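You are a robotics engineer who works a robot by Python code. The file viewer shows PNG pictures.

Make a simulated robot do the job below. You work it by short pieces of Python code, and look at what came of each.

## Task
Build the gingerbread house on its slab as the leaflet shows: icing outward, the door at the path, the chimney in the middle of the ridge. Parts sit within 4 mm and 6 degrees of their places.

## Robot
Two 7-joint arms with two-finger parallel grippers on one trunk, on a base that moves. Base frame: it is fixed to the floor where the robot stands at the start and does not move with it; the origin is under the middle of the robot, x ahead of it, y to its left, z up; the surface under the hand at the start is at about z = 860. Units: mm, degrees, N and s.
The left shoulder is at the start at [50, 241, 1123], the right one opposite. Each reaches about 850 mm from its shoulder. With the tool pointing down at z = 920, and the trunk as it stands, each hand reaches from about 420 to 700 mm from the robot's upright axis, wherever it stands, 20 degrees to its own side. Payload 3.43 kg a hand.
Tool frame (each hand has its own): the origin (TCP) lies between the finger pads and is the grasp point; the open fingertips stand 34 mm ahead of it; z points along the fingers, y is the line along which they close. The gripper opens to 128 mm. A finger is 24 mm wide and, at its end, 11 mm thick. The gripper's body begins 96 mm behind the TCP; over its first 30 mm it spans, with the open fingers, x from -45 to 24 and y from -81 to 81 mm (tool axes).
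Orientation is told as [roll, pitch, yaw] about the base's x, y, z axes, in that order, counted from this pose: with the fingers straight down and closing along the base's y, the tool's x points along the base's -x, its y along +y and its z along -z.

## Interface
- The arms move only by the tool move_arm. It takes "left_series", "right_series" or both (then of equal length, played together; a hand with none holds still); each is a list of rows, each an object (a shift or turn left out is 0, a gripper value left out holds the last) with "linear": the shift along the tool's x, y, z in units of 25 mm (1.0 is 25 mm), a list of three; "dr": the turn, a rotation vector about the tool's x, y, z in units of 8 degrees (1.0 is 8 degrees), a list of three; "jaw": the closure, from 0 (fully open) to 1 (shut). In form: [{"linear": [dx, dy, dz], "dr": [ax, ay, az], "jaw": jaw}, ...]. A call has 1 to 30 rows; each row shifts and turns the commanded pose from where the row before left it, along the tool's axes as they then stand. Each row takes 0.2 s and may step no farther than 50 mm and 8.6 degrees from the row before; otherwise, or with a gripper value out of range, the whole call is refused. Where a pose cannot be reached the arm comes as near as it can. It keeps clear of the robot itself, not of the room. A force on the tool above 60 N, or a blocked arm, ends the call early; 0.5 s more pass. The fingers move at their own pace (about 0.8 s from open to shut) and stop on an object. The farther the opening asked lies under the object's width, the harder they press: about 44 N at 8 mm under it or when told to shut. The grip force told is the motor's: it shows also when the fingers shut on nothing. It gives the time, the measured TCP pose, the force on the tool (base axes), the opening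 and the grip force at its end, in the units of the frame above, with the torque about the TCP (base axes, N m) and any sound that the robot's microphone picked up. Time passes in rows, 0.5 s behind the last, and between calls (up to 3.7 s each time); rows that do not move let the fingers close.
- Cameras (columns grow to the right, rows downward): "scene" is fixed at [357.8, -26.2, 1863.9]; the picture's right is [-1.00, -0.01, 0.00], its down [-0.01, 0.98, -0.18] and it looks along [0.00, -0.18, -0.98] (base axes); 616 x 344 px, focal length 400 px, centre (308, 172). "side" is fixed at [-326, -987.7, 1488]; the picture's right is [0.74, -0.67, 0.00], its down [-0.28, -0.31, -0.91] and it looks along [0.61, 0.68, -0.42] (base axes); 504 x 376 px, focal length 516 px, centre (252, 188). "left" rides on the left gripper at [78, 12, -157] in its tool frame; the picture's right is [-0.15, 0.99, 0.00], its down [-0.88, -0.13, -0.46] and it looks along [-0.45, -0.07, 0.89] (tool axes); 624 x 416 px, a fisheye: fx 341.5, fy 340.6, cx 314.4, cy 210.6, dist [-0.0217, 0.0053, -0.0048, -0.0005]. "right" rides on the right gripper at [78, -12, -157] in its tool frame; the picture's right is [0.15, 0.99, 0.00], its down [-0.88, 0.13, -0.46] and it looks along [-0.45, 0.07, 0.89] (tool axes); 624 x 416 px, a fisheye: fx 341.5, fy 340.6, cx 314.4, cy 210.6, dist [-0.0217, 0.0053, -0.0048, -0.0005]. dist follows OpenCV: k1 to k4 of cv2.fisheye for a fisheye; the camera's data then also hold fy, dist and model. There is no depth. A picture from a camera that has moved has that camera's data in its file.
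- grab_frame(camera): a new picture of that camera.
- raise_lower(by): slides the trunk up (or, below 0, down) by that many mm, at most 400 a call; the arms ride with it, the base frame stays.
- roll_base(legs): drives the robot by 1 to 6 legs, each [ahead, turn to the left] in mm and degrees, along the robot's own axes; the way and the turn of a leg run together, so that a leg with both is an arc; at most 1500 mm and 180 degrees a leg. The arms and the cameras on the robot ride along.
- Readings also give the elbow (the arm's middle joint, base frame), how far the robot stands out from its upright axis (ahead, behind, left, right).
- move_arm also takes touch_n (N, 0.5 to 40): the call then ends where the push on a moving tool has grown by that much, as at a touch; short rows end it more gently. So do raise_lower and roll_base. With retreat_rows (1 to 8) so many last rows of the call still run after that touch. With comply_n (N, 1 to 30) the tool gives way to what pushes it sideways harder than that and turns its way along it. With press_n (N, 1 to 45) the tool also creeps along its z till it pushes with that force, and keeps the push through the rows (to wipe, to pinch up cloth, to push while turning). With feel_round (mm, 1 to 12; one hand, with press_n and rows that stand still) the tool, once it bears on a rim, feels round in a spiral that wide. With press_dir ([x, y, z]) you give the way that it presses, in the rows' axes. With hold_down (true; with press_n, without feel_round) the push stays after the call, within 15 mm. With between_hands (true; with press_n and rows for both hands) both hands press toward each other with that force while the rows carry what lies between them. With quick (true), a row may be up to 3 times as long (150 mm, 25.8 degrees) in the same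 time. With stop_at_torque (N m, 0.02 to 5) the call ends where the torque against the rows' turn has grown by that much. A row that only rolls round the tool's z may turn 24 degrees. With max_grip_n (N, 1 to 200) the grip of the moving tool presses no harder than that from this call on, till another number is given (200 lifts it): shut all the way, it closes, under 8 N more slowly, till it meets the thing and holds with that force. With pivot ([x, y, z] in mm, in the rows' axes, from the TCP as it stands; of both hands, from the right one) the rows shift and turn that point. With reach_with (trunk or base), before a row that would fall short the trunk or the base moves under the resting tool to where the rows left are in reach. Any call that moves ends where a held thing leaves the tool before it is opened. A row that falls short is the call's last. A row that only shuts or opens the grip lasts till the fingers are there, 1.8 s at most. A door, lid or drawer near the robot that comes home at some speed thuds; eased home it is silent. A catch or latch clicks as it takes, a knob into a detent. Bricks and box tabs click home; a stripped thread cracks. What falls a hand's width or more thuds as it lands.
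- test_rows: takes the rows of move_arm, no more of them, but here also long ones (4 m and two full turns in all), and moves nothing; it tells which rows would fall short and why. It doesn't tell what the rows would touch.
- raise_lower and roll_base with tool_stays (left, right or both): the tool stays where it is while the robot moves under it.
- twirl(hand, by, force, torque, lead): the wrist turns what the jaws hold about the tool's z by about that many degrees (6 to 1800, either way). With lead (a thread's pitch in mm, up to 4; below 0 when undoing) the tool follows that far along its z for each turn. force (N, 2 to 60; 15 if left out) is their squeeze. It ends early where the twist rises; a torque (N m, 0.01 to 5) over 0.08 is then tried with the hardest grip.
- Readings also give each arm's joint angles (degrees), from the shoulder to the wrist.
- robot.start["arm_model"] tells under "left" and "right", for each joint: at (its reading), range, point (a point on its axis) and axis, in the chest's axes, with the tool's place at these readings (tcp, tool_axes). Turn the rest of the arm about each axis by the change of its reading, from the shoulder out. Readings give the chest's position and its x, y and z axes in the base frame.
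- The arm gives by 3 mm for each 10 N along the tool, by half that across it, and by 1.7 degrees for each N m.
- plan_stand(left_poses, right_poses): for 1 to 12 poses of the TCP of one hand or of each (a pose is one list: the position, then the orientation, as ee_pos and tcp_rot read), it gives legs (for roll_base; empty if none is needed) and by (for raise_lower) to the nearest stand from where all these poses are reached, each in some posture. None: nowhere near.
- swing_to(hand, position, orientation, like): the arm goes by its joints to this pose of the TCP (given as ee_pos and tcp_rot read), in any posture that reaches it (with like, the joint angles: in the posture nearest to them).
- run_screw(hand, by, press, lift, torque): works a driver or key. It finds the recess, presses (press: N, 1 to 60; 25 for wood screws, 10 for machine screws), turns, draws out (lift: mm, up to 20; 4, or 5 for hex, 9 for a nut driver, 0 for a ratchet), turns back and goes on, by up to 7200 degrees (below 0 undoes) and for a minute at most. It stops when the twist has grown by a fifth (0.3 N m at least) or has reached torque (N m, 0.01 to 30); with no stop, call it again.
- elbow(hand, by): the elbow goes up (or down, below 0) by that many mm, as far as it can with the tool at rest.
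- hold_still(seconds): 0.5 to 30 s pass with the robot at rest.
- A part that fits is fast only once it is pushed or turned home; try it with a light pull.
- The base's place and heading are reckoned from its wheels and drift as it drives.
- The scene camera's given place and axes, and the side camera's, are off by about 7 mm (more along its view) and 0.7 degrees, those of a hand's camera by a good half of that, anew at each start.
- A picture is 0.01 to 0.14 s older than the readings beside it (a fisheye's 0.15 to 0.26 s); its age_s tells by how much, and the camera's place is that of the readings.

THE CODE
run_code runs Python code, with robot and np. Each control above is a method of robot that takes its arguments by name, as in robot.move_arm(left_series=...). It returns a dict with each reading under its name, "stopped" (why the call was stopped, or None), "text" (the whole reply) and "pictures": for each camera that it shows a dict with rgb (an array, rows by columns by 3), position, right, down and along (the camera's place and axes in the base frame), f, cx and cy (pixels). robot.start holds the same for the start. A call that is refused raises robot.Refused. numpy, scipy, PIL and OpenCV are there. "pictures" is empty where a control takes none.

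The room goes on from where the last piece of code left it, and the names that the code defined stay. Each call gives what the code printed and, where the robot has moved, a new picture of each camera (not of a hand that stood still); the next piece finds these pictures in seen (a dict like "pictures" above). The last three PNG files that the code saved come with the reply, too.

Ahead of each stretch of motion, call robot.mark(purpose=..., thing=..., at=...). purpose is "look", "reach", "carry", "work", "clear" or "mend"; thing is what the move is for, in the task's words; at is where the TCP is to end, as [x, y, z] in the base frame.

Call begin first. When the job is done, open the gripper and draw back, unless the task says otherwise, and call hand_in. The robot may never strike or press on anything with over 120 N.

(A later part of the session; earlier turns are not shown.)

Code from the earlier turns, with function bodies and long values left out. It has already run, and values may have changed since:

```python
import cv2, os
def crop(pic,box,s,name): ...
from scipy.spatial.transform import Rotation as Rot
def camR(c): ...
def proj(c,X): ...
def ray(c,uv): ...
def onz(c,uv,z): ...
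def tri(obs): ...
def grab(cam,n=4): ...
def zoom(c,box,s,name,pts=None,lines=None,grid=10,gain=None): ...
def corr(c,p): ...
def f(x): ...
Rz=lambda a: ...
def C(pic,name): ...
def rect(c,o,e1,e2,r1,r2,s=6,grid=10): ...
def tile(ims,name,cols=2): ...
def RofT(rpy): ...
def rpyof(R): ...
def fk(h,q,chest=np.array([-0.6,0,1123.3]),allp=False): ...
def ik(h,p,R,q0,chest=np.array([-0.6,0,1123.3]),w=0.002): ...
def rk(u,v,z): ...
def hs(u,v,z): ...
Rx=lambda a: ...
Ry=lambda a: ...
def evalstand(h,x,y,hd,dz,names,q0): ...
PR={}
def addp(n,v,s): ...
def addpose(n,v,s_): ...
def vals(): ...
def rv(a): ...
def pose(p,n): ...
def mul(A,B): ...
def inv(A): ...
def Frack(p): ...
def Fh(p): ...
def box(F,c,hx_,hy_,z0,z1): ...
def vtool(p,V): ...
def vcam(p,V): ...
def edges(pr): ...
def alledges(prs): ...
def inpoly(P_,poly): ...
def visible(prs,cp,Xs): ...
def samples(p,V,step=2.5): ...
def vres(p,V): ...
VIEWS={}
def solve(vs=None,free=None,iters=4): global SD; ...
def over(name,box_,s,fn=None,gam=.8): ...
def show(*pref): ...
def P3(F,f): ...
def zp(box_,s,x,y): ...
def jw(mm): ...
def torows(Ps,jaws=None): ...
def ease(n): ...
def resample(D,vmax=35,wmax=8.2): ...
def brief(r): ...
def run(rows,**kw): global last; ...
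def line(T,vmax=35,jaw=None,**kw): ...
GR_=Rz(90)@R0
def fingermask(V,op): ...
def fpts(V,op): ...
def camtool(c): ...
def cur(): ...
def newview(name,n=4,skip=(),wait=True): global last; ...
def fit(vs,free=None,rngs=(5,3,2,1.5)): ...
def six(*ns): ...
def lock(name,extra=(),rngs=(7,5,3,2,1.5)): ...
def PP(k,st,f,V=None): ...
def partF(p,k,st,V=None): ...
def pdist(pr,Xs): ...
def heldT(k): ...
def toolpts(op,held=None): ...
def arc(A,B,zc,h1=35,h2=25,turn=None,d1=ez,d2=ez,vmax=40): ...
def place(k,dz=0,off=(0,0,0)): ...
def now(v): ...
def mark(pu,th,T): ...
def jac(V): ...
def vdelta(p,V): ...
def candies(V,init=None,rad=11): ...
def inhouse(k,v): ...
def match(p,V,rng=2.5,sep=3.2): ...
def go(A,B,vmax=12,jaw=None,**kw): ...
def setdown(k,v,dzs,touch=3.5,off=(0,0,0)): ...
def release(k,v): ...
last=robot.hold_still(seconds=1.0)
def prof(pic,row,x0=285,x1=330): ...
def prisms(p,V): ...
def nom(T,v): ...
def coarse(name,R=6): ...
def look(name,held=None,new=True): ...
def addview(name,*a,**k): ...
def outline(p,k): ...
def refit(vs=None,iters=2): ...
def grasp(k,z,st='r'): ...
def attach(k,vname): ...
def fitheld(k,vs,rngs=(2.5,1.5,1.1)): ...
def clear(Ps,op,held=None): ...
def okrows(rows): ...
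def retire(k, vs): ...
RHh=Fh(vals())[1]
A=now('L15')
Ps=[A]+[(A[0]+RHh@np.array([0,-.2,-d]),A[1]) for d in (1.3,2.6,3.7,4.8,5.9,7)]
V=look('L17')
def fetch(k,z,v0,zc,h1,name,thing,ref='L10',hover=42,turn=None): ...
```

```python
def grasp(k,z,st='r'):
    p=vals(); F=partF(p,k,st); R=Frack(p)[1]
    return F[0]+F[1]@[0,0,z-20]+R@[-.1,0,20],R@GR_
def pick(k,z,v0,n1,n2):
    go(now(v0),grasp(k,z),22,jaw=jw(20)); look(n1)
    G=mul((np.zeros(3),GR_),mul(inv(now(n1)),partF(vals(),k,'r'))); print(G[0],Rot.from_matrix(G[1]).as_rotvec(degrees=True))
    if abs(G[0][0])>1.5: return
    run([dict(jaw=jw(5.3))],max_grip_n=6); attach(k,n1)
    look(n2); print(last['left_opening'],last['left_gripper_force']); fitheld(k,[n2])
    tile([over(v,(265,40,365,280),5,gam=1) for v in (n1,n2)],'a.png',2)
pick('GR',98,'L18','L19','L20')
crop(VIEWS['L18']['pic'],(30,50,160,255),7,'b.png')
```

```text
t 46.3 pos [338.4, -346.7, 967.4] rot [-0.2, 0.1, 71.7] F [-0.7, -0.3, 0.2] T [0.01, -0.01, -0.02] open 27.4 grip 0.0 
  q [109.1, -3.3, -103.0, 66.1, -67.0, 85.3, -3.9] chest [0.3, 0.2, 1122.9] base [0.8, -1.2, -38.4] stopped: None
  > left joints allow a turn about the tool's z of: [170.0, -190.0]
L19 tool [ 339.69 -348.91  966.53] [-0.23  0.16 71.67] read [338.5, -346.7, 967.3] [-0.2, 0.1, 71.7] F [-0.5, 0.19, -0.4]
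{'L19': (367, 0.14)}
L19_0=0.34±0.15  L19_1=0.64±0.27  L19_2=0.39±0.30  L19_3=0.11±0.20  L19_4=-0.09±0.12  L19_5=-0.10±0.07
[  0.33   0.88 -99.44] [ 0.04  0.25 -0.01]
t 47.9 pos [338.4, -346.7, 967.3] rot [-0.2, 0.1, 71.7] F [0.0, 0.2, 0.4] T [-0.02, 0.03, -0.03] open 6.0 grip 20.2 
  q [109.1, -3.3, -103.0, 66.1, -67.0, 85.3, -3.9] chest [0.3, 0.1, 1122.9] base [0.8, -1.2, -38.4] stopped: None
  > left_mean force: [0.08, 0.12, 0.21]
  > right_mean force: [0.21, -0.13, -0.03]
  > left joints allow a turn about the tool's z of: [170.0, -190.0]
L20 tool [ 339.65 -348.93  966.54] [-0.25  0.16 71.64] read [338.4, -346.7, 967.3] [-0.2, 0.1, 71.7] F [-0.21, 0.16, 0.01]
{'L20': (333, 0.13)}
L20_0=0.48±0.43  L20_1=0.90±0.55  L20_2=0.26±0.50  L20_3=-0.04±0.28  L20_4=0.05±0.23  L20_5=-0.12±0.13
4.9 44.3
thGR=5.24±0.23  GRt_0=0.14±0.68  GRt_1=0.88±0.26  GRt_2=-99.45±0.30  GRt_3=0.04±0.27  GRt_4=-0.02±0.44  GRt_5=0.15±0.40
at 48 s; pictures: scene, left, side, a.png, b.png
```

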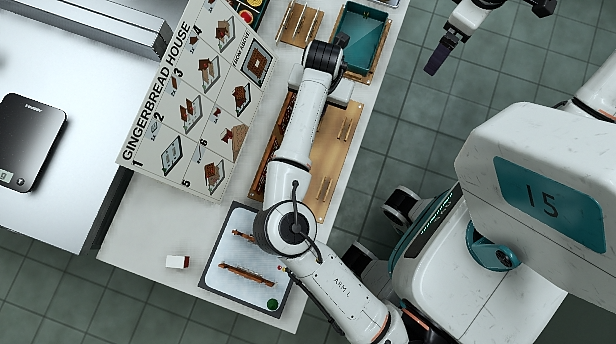

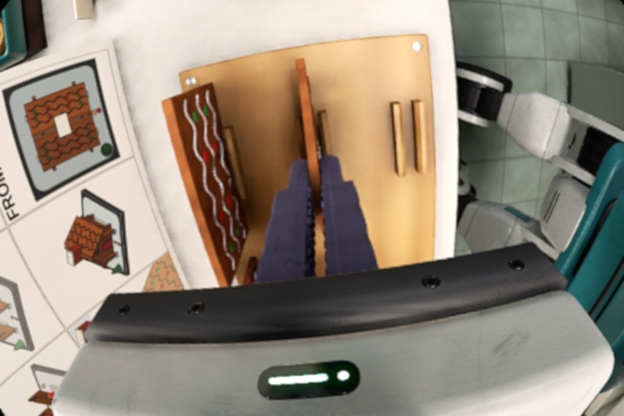

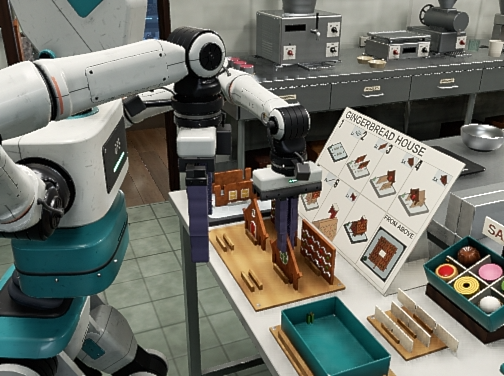

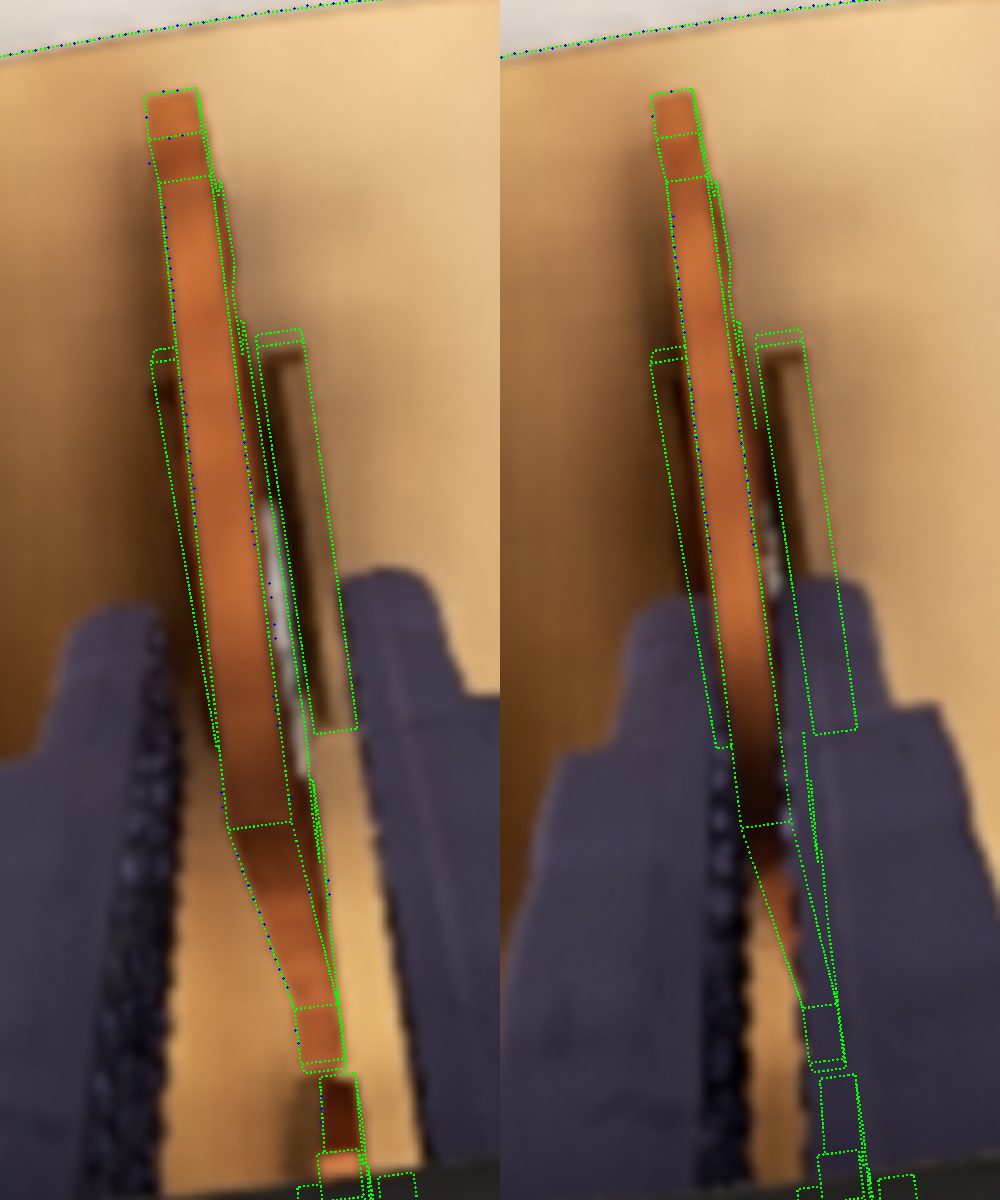

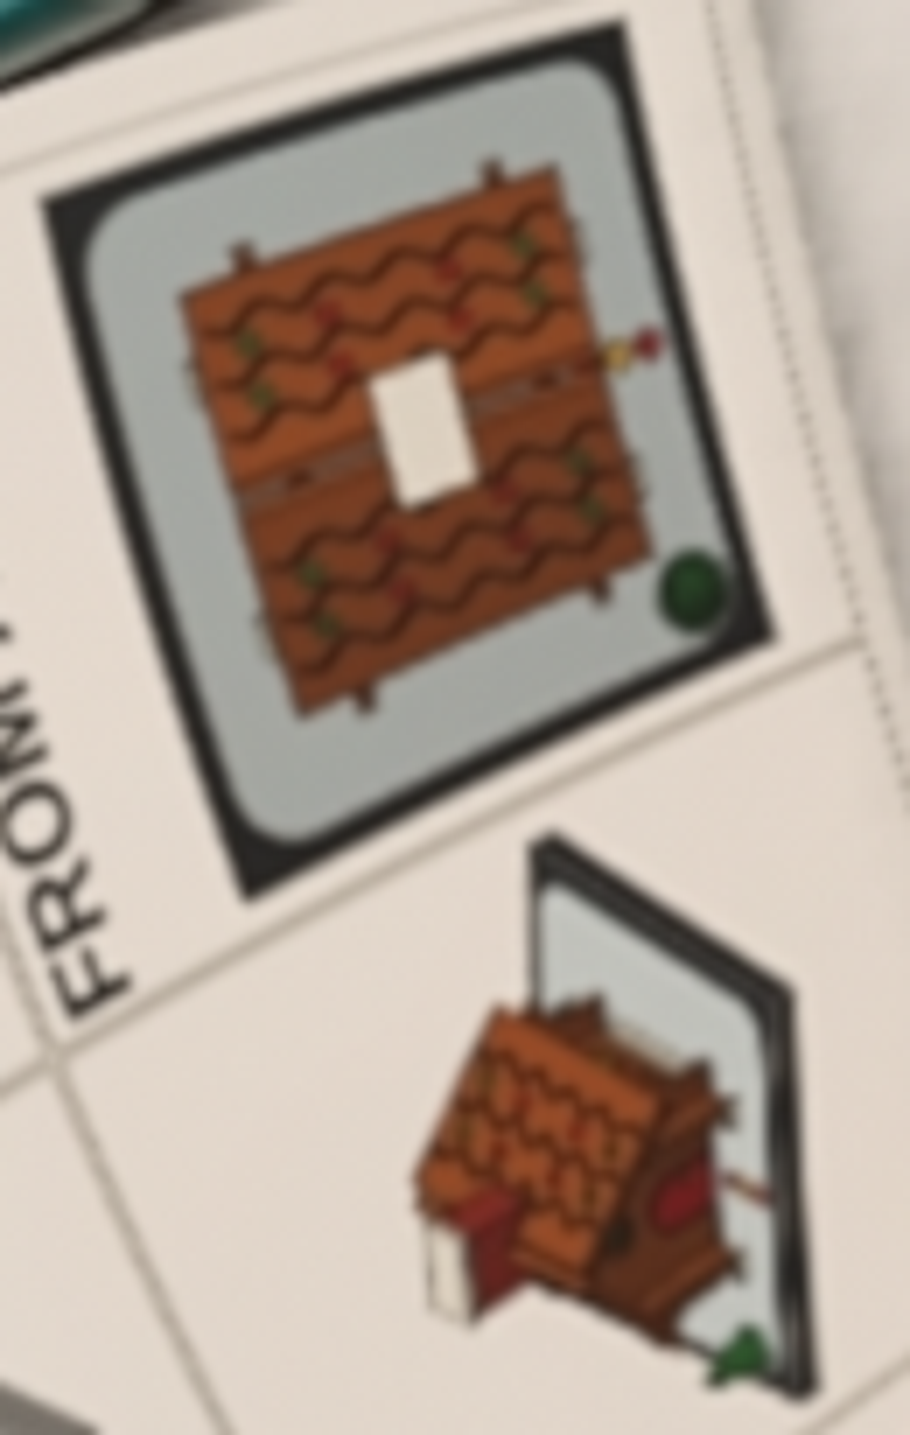

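```python
last=robot.hold_still(seconds=0.5); brief(last)
c=grab('left',3)
for pic in (VIEWS['L19']['pic'],VIEWS['L20']['pic'],c): print(np.round(prof(pic,128,295,322)[:,0]).astype(int))
```

```text
t 48.9 pos [338.4, -346.6, 967.3] rot [-0.2, 0.2, 71.6] F [0.6, -0.2, 0.2] T [-0.01, -0.02, 0.02] open 5.3 grip 0.1 
  q [109.1, -3.3, -103.0, 66.1, -67.1, 85.3, -3.9] chest [0.3, 0.1, 1122.9] base [0.8, -1.2, -38.4] stopped: None
  > left_mean force: [0.02, 0.15, 0.02]
  > right_mean force: [-0.23, 0.28, 0.16]
[ 82  75  71  71  69  68  90 138 174 189 192 191 189 188 186 184 182 176 158 124  93  74  52  34  33  45  54]
[ 83  80  79  79  76  66  52  57  96 142 170 183 184 183 182 180 176 162 137 108  85  69  50  42  47  55  61]
[ 78  75  75  75  72  64  64  91 134 170 182 182 181 180 176 165 138 105  79  69  61  50  41  40  45  50  55]
at 49 s; pictures: scene, side
```

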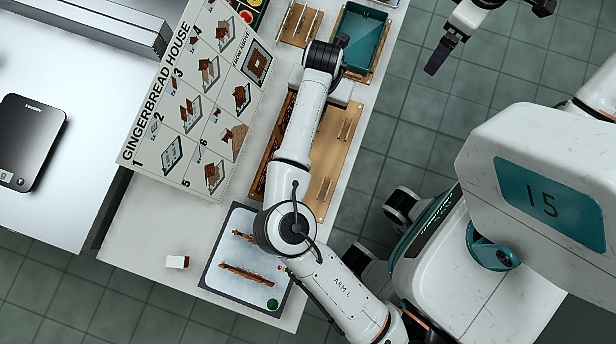

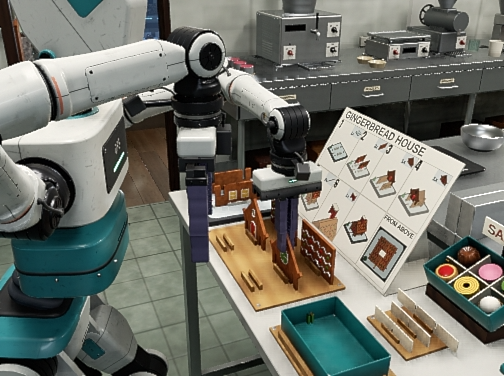

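```python
mark('mend','back gable',now('L20'))
def watch(n=2):
    global last
    ims=[]
    for i in range(n+1):
        if i: last=robot.hold_still(seconds=0.5)
        print(last['time'],last['left_opening'],last['left_gripper_force'])
        ims.append(crop(grab('left',1),(275,130,355,280),4,'w.png'))
    tile(ims,'w.png',len(ims))
run([dict(jaw=jw(3.6))],max_grip_n=200); watch(2)
```

```text
t 49.4 pos [338.4, -346.6, 967.3] rot [-0.2, 0.2, 71.6] F [-0.4, -0.3, -0.3] T [-0.04, -0.01, -0.01] open 3.5 grip 41.6 
  q [109.1, -3.3, -103.0, 66.1, -67.1, 85.3, -3.9] chest [0.3, 0.1, 1122.9] base [0.8, -1.2, -38.4] stopped: None
  > left_mean force: [-0.32, 0.09, 0.29]
  > right_mean force: [-0.4, -0.13, 0.17]
  > left joints allow a turn about the tool's z of: [170.0, -190.0]
49.4 3.5 41.6
50.0 4.6 4.5
50.5 4.7 5.0
at 50 s; pictures: scene, side, w.png
```

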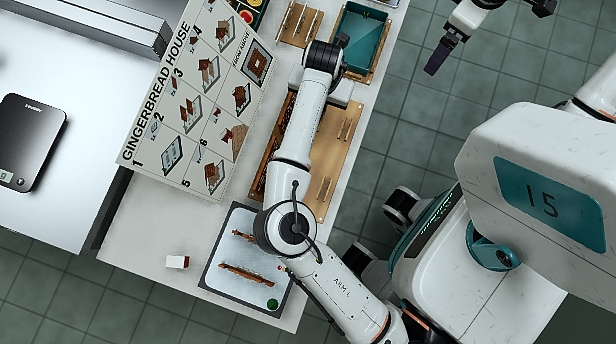

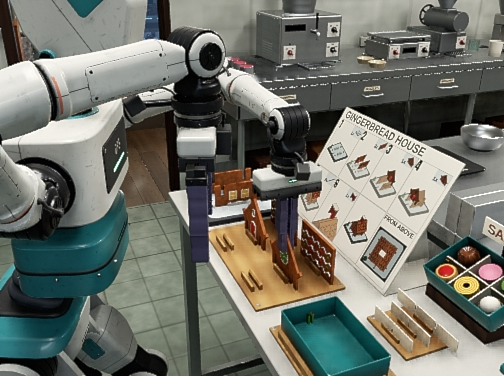

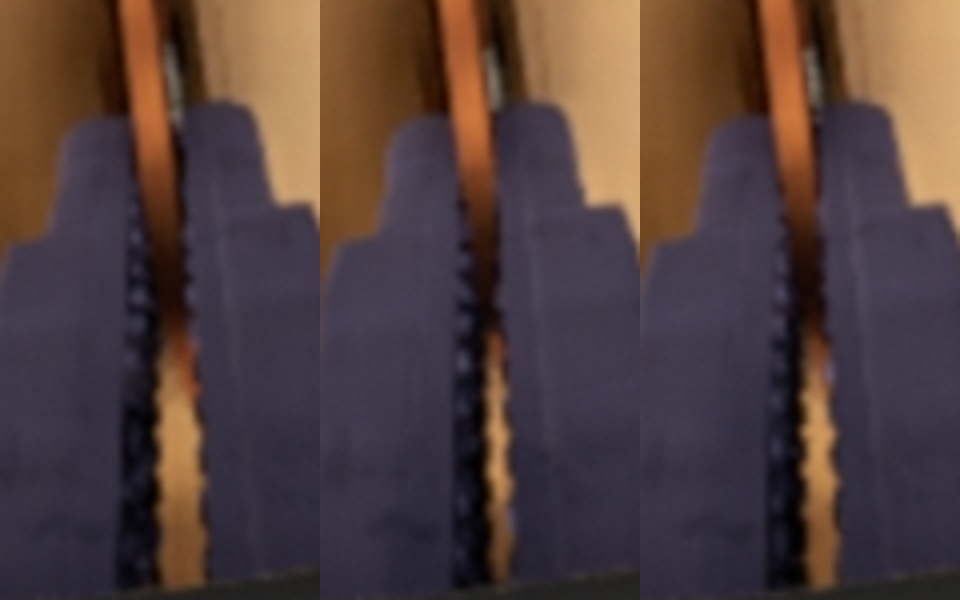

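```python
retire('GR',['L20']); PR['thGR']=[4.9,4.9,.3]
look('L21'); print(last['left_opening'],last['left_gripper_force']); fitheld('GR',['L21'])
off=(.85,-.6,0)
Ps=arc(nom(now('L21'),'L21'),nom(place('GR',72,off),'L17'),1125,h1=90,h2=20,turn=180,vmax=45); rows=torows(Ps); ds=clear(Ps,5,'GR'); print(len(rows))
if len(rows)<=30: okrows(rows)
# leaflet corners
p=vals(); cS=vcam(p,VIEWS['C0']); cD=vcam(p,VIEWS['D0'])
for a,b in (((116,161),(346.5,107)),):
    Xl,e=tri([(cS,np.array(a)),(cD,np.array(b))]); print('leaflet top left',Xl,(Xl-Fh(p)[0])@Fh(p)[1],e)
Xb=onz(cS,(219,203.5),865); print('bottom left',(Xb-Fh(p)[0])@Fh(p)[1])
print(np.array([(T[0]-Fh(p)[0])@Fh(p)[1] for T in Ps])[::3])
over('L21',(265,40,365,280),5,'a.png',gam=1)
```

```text
L21 tool [ 339.66 -348.96  966.55] [-0.27  0.16 71.6 ] read [338.4, -346.7, 967.3] [-0.3, 0.2, 71.6] F [0.2, -0.43, 0.21]
{'L21': (361, 0.13)}
L21_0=0.45±0.43  L21_1=0.96±0.55  L21_2=0.28±0.49  L21_3=-0.05±0.28  L21_4=0.03±0.23  L21_5=-0.11±0.13
4.7 5.4
thGR=4.54±0.18  GRt_0=-0.26±0.35  GRt_1=0.89±0.40  GRt_2=-99.45±0.30  GRt_3=0.03±0.30  GRt_4=0.22±0.19  GRt_5=0.41±0.35
rack:-2 xGR-1:2 xGR-1:32 GL:55 RR:74 RR:71 RR:69 GL:65 GL:58 GL:54 GL:51 GL:48 GL:47 GL:48 GL:50 GL:55 GL:61 GL:66 RL:71 RL:76 RL:79 WL:79 WL:76 WL:72 WL:67 WL:54 WL:26 WL:11
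27
27 every row is in reach
leaflet top left [ 718.65 -171.11 1128.67] [280.75 -89.06 251.95] [array([-0.2, -0.1]), array([-0.1,  0.1])]
bottom left [134.6  -89.51 -11.72]
[[ -19.21 -379.93   90.1 ]
 [ -19.21 -379.93  179.8 ]
 [ -11.23 -334.49  233.01]
 [  -2.09 -282.42  241.47]
 [   7.06 -230.36  244.85]
 [  16.2  -178.3   245.73]
 [  25.34 -126.24  244.48]
 [  34.48  -74.18  240.45]
 [  43.62  -22.12  228.68]
 [  47.38   -0.71  173.23]]
at 51 s; pictures: scene, side, a.png
```

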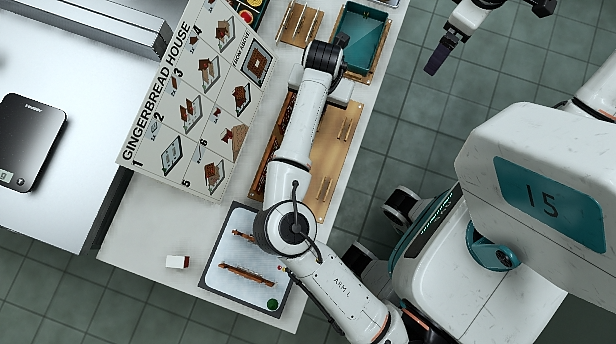

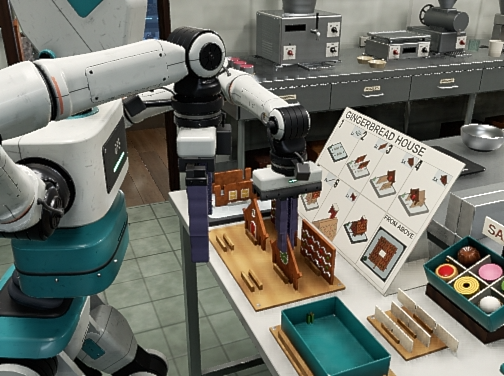

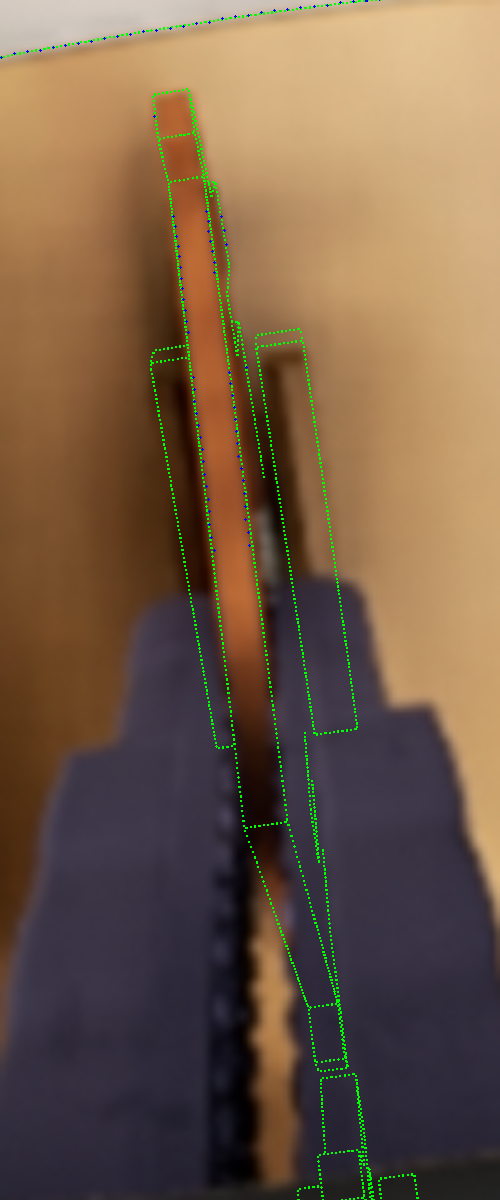

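```python
Ps=arc(nom(now('L21'),'L21'),nom(place('GR',72,off),'L17'),1110,h1=90,h2=20,turn=180,vmax=45); rows=torows(Ps); ds=clear(Ps,5,'GR')
if okrows(rows):
    mark('carry','back gable',place('GR',0,off)); run(rows)
    look('L22','GR'); over('L22',(100,0,624,300),3,'a.png')
```

```text
rack:-2 xGR-1:2 xGR-1:31 GL:54 RR:69 RR:64 RR:59 RR:55 GL:49 GL:44 GL:39 GL:35 GL:33 GL:33 GL:37 GL:44 GL:50 RL:54 RL:58 RL:64 WL:67 WL:66 WL:64 WL:61 WL:57 WL:49 WL:26 WL:11
27 every row is in reach
t 56.8 pos [525.9, -10.0, 1048.7] rot [-0.1, 0.0, -109.8] F [0.2, 0.6, -0.3] T [0.0, -0.02, -0.02] open 4.7 grip 5.5 
  q [142.7, 55.8, -128.1, 103.1, -62.0, 92.4, 146.6] chest [1.0, 1.6, 1122.8] base [0.8, -1.2, -38.4] stopped: None
  > left joints allow a turn about the tool's z of: [320.0, -30.0]
L22 tool [ 526.69   -7.62 1049.3 ] [  -0.1     0.16 -109.9 ] read [526.0, -10.0, 1048.6] [-0.2, 0.1, -109.9] F [-0.11, 0.19, -0.57]
{'L22': (414, 0.13)}
L22_0=0.06±0.71  L22_1=-1.84±0.44  L22_2=0.30±0.52  L22_3=0.06±0.16  L22_4=-0.10±0.21  L22_5=0.04±0.08
GR off home (house axes) [-0.33  0.86 71.11] [-0.06 -0.01 -0.07]
held edge residual 0.25568181817549474 44
at 57 s; pictures: scene, left, side, a.png
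```

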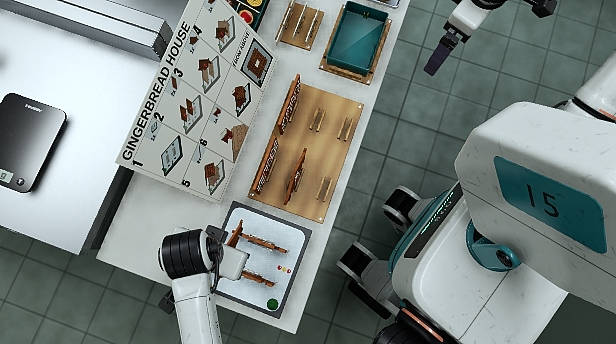

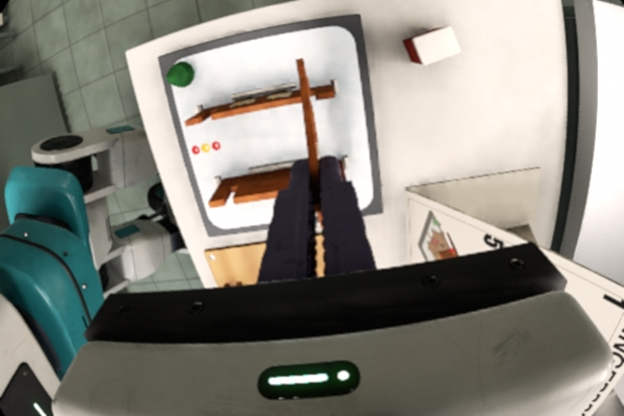

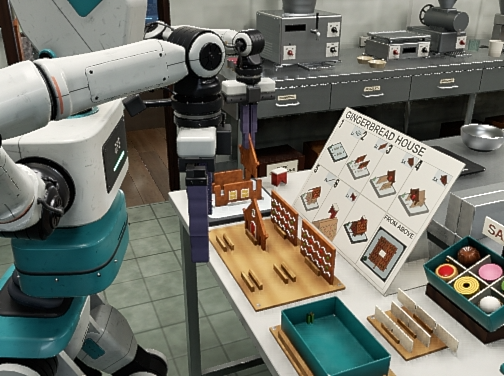

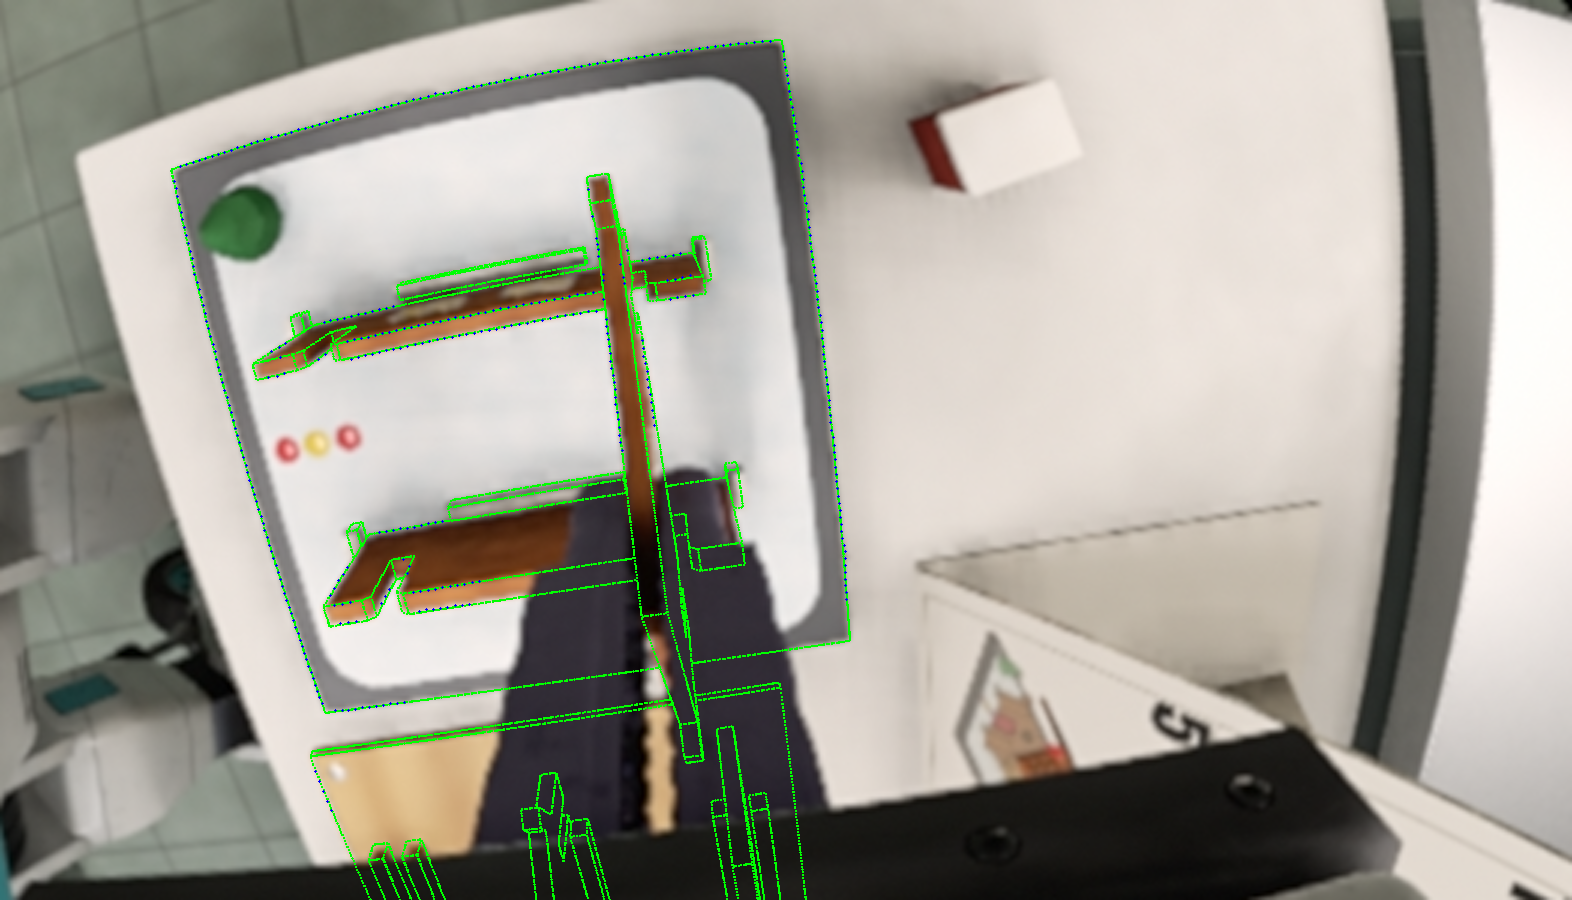

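```python
refit(['L17','L18','L19','L21','L22'],1); inhouse('WR','L22'); inhouse('WL','L22'); inhouse('GR','L22'); show('GRt','left')
off=(.85,-.75,0)
go(now('L22'),place('GR',37,off),18)
look('L23','GR'); over('L23',(130,0,420,290),4.5,'a.png')
```

```text
{'L0': (389, 0.17), 'R0': (547, 0.16), 'L1': (538, 0.12), 'R1': (191, 0.11), 'D0': (50, 0.23), 'C0': (137, 0.17), 'L2': (462, 0.1), 'L3': (536, 0.14), 'L4': (486, 0.09), 'L5': (684, 0.09), 'L6': (660, 0.11), 'L7': (652, 0.09), 'L8': (722, 0.09), 'L9': (597, 0.11), 'L10': (596, 0.13), 'L11': (489, 0.12), 'L12': (768, 0.13), 'L13': (736, 0.12), 'L14': (740, 0.11), 'L15': (747, 0.13), 'L16': (739, 0.12), 'L17': (780, 0.13), 'L18': (306, 0.15), 'L19': (381, 0.14), 'L20': (322, 0.14), 'L21': (373, 0.15), 'L22': (431, 0.12)}
WR off home (house axes) [ 0.55 -0.47  0.01] [0.14 0.   0.17]
WL off home (house axes) [ 0.94 -0.75 -0.  ] [-0.12  0.    0.05]
GR off home (house axes) [-0.48  1.26 69.77] [-0.09  0.18 -0.24]
left0=-2.19±0.34  left1=5.74±0.46  left2=-8.73±0.82  left3=-0.06±0.04  left4=0.12±0.08  left5=0.28±0.15  GRt_0=-0.16±0.32  GRt_1=0.91±0.39  GRt_2=-99.45±0.30  GRt_3=0.01±0.30  GRt_4=0.09±0.16  GRt_5=0.27±0.28
t 58.0 pos [525.6, -12.6, 1015.4] rot [-0.1, 0.2, -109.9] F [1.2, 0.7, -0.5] T [0.01, 0.02, 0.01] open 4.7 grip 5.5 
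  q [137.3, 57.7, -126.3, 105.7, -66.1, 89.6, 148.4] chest [1.1, 1.5, 1122.9] base [0.8, -1.2, -38.4] stopped: None
  > left joints allow a turn about the tool's z of: [320.0, -30.0]
L23 tool [ 528.21  -10.68 1016.86] [  -0.15    0.13 -110.  ] read [525.5, -12.5, 1015.7] [-0.1, 0.1, -109.9] F [0.33, 0.2, -0.49]
{'L23': (444, 0.12)}
L23_0=-0.37±0.54  L23_1=-0.60±0.32  L23_2=-0.41±0.44  L23_3=-0.02±0.14  L23_4=-0.19±0.19  L23_5=0.11±0.07
GR off home (house axes) [ 0.75 -1.09 36.84] [-0.05  0.13 -0.23]
held edge residual 0.16607142856660423 42
at 58 s; pictures: scene, left, side, a.png
```

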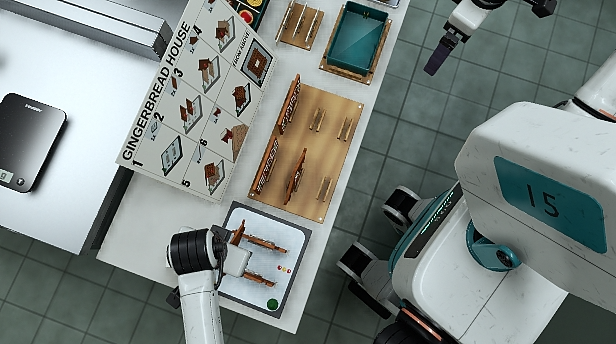

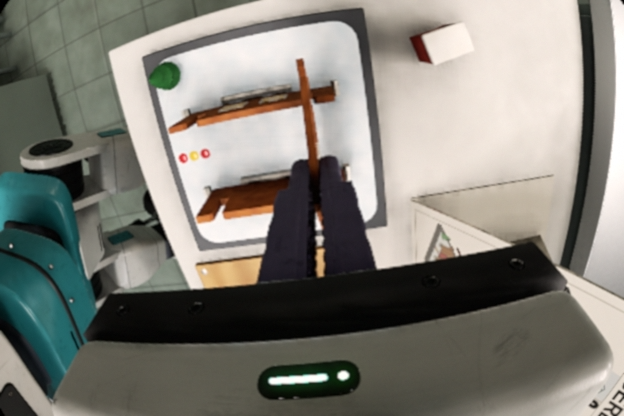

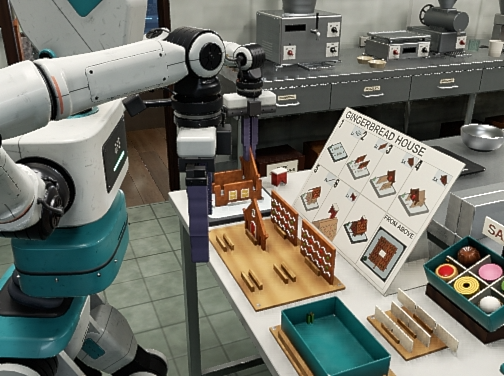

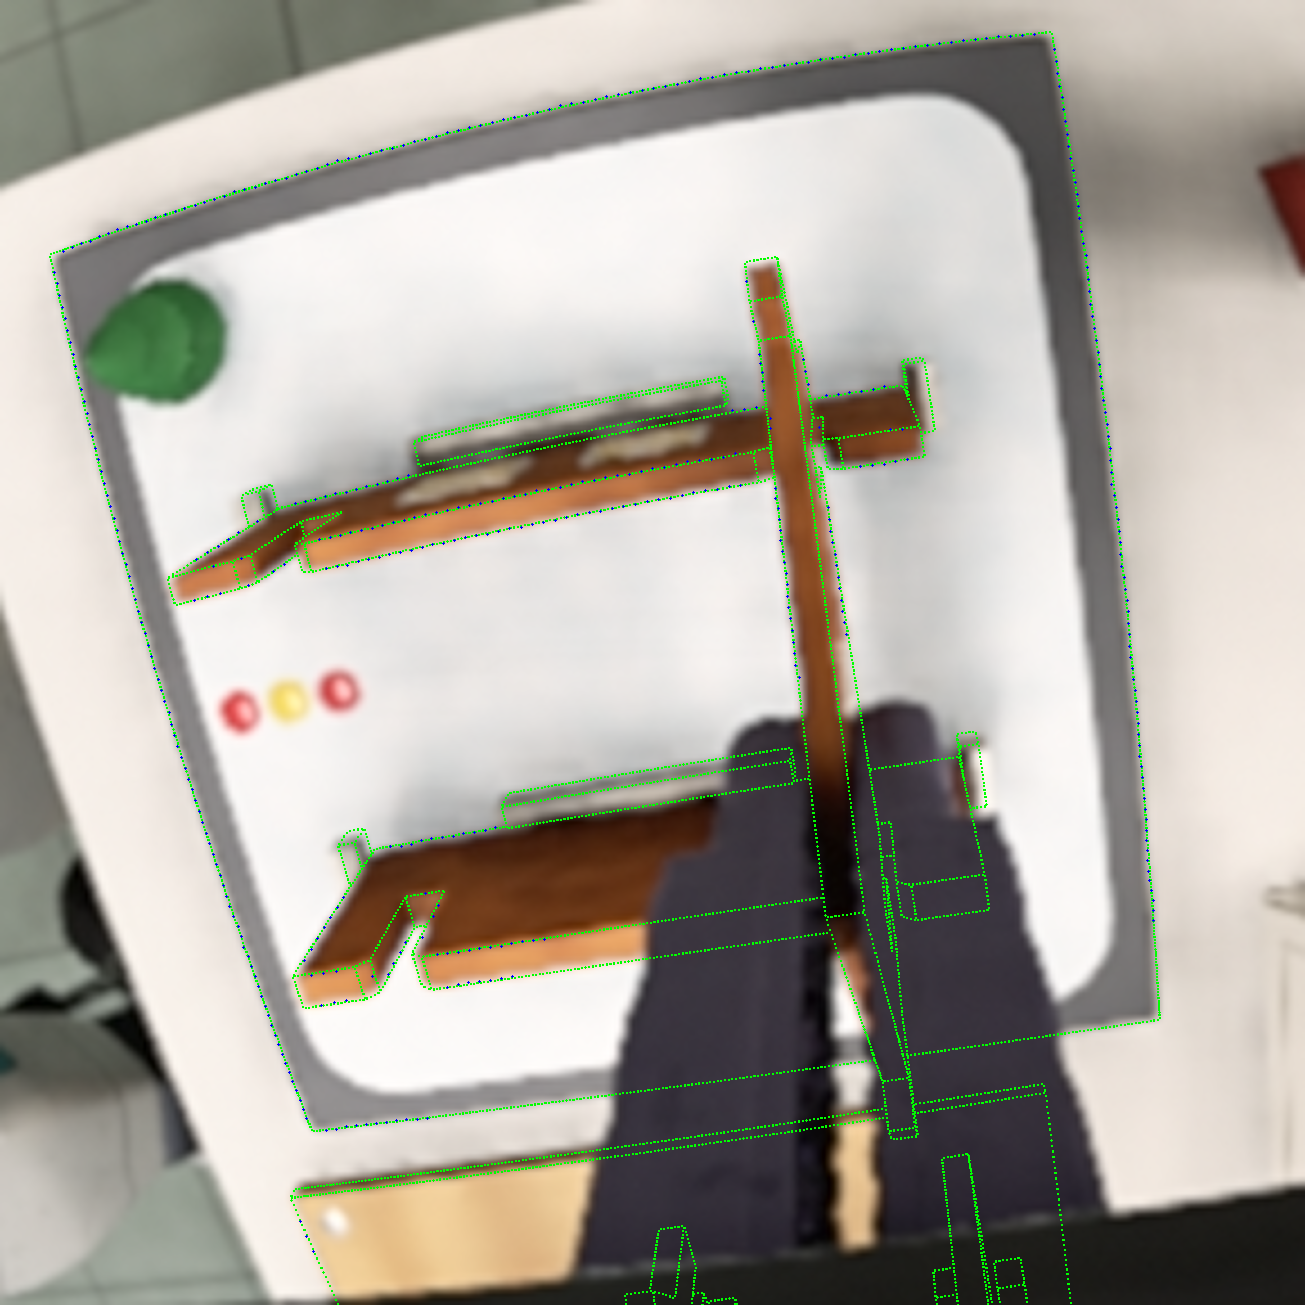

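```python
setdown('GR','L23',[34,31.5,29,26,22,17,12,8,5,3,1.5,0,-1.3,-2.6,-4],3,(.75,-.75,0))
look('L24','GR'); over('L24',(110,0,420,290),4.5,'a.png')
```

```text
t 62.4 pos [525.7, -12.2, 977.0] rot [0.3, 0.2, -109.4] F [0.4, 0.0, -0.4] T [-0.04, -0.01, 0.06] open 4.7 grip 5.6 
  q [130.7, 60.2, -123.9, 108.8, -71.6, 86.6, 151.1] chest [1.0, 1.6, 1122.9] base [0.8, -1.2, -38.4] stopped: stopped in row 15 (left hand): the force on the tool changed by as much as was asked; the commanded pose now lies on the row's line, as far along as the tool got
  > left joints allow a turn about the tool's z of: [320.0, -20.0]
  > stopped in row 15 (left hand): the force on the tool changed by as much as was asked; the commanded pose now lies on the row's line, as far along as the tool got
L24 tool [526.23 -11.   977.09] [   0.31    0.26 -109.48] read [525.7, -12.2, 977.0] [0.3, 0.2, -109.4] F [0.1, -0.2, -0.22]
{'L24': (494, 0.13)}
L24_0=1.46±0.18  L24_1=-0.44±0.14  L24_2=0.95±0.30  L24_3=-0.06±0.11  L24_4=-0.20±0.12  L24_5=0.10±0.06
GR off home (house axes) [ 1.63 -1.08 -1.32] [ 0.04 -0.38  0.33]
held edge residual 0.2899999999915637 50
at 63 s; pictures: scene, left, side, a.png
```

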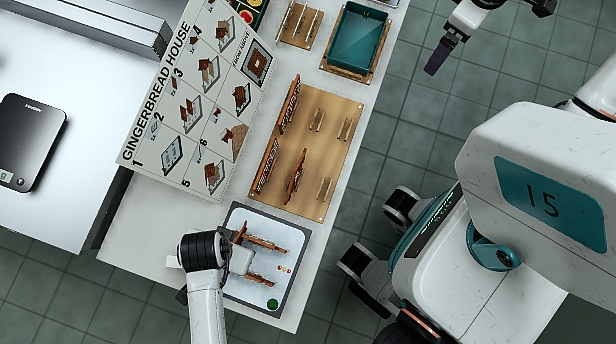

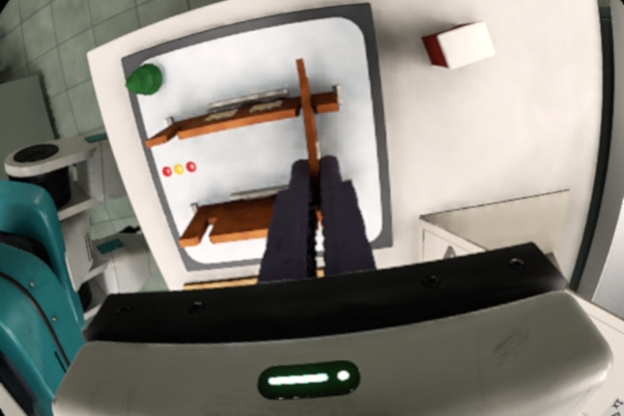

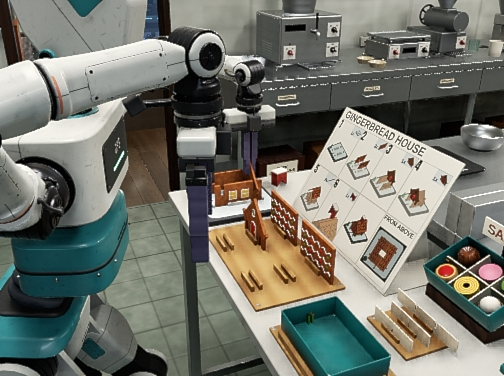

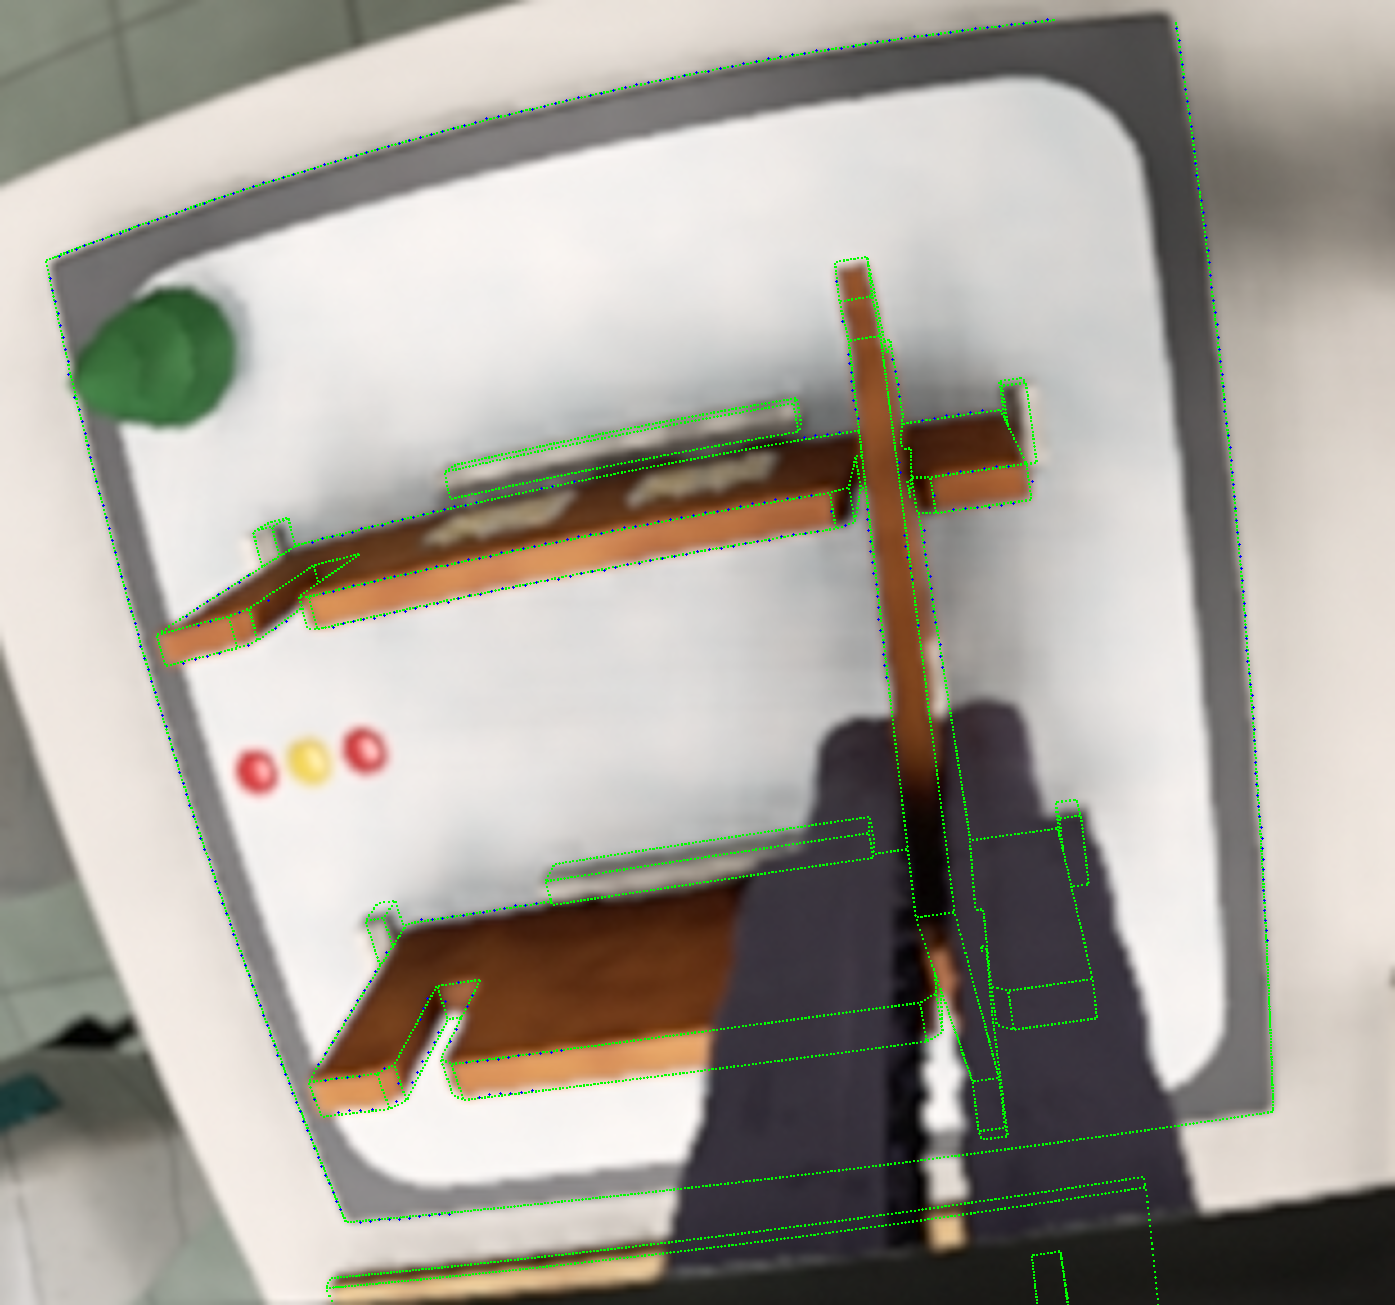

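```python
mark('clear','back gable',place('GR',50))
run([dict(jaw=jw(30))]); release('GR','L24')
PR['GRh_2']=[-.5,0.,.5]; PR['GRh_3']=[0.,0.,.1]
V=look('L25')
for rng in (2,1.3): match(vals(),V,rng,2.4); solve(['L25'],six('GRh'),2)
inhouse('GR','L25'); over('L25',(110,0,420,290),4,'a.png')
```

```text
t 63.5 pos [525.7, -12.2, 977.0] rot [0.3, 0.2, -109.4] F [-0.3, -0.5, 0.4] T [-0.02, 0.0, -0.02] open 29.5 grip 0.0 
  q [130.7, 60.2, -123.9, 108.8, -71.6, 86.6, 151.1] chest [1.0, 1.6, 1122.9] base [0.8, -1.2, -38.4] stopped: None
  > left_mean force: [-0.21, 0.06, -0.05]
  > right_mean force: [-0.46, -0.11, 0.31]
  > left joints allow a turn about the tool's z of: [320.0, -20.0]
L25 tool [526.23 -11.01 977.09] [   0.31    0.26 -109.47] read [525.7, -12.2, 977.0] [0.3, 0.2, -109.4] F [0.22, 0.03, 0.01]
{'L25': (518, 0.14)}
L25_0=1.07±0.11  L25_1=-0.18±0.12  L25_2=0.81±0.23  L25_3=-0.15±0.08  L25_4=-0.36±0.09  L25_5=0.20±0.05
GR off home (house axes) [ 1.22 -1.15  0.07] [-0.01  0.37  0.44]
at 64 s; pictures: scene, left, side, a.png
```

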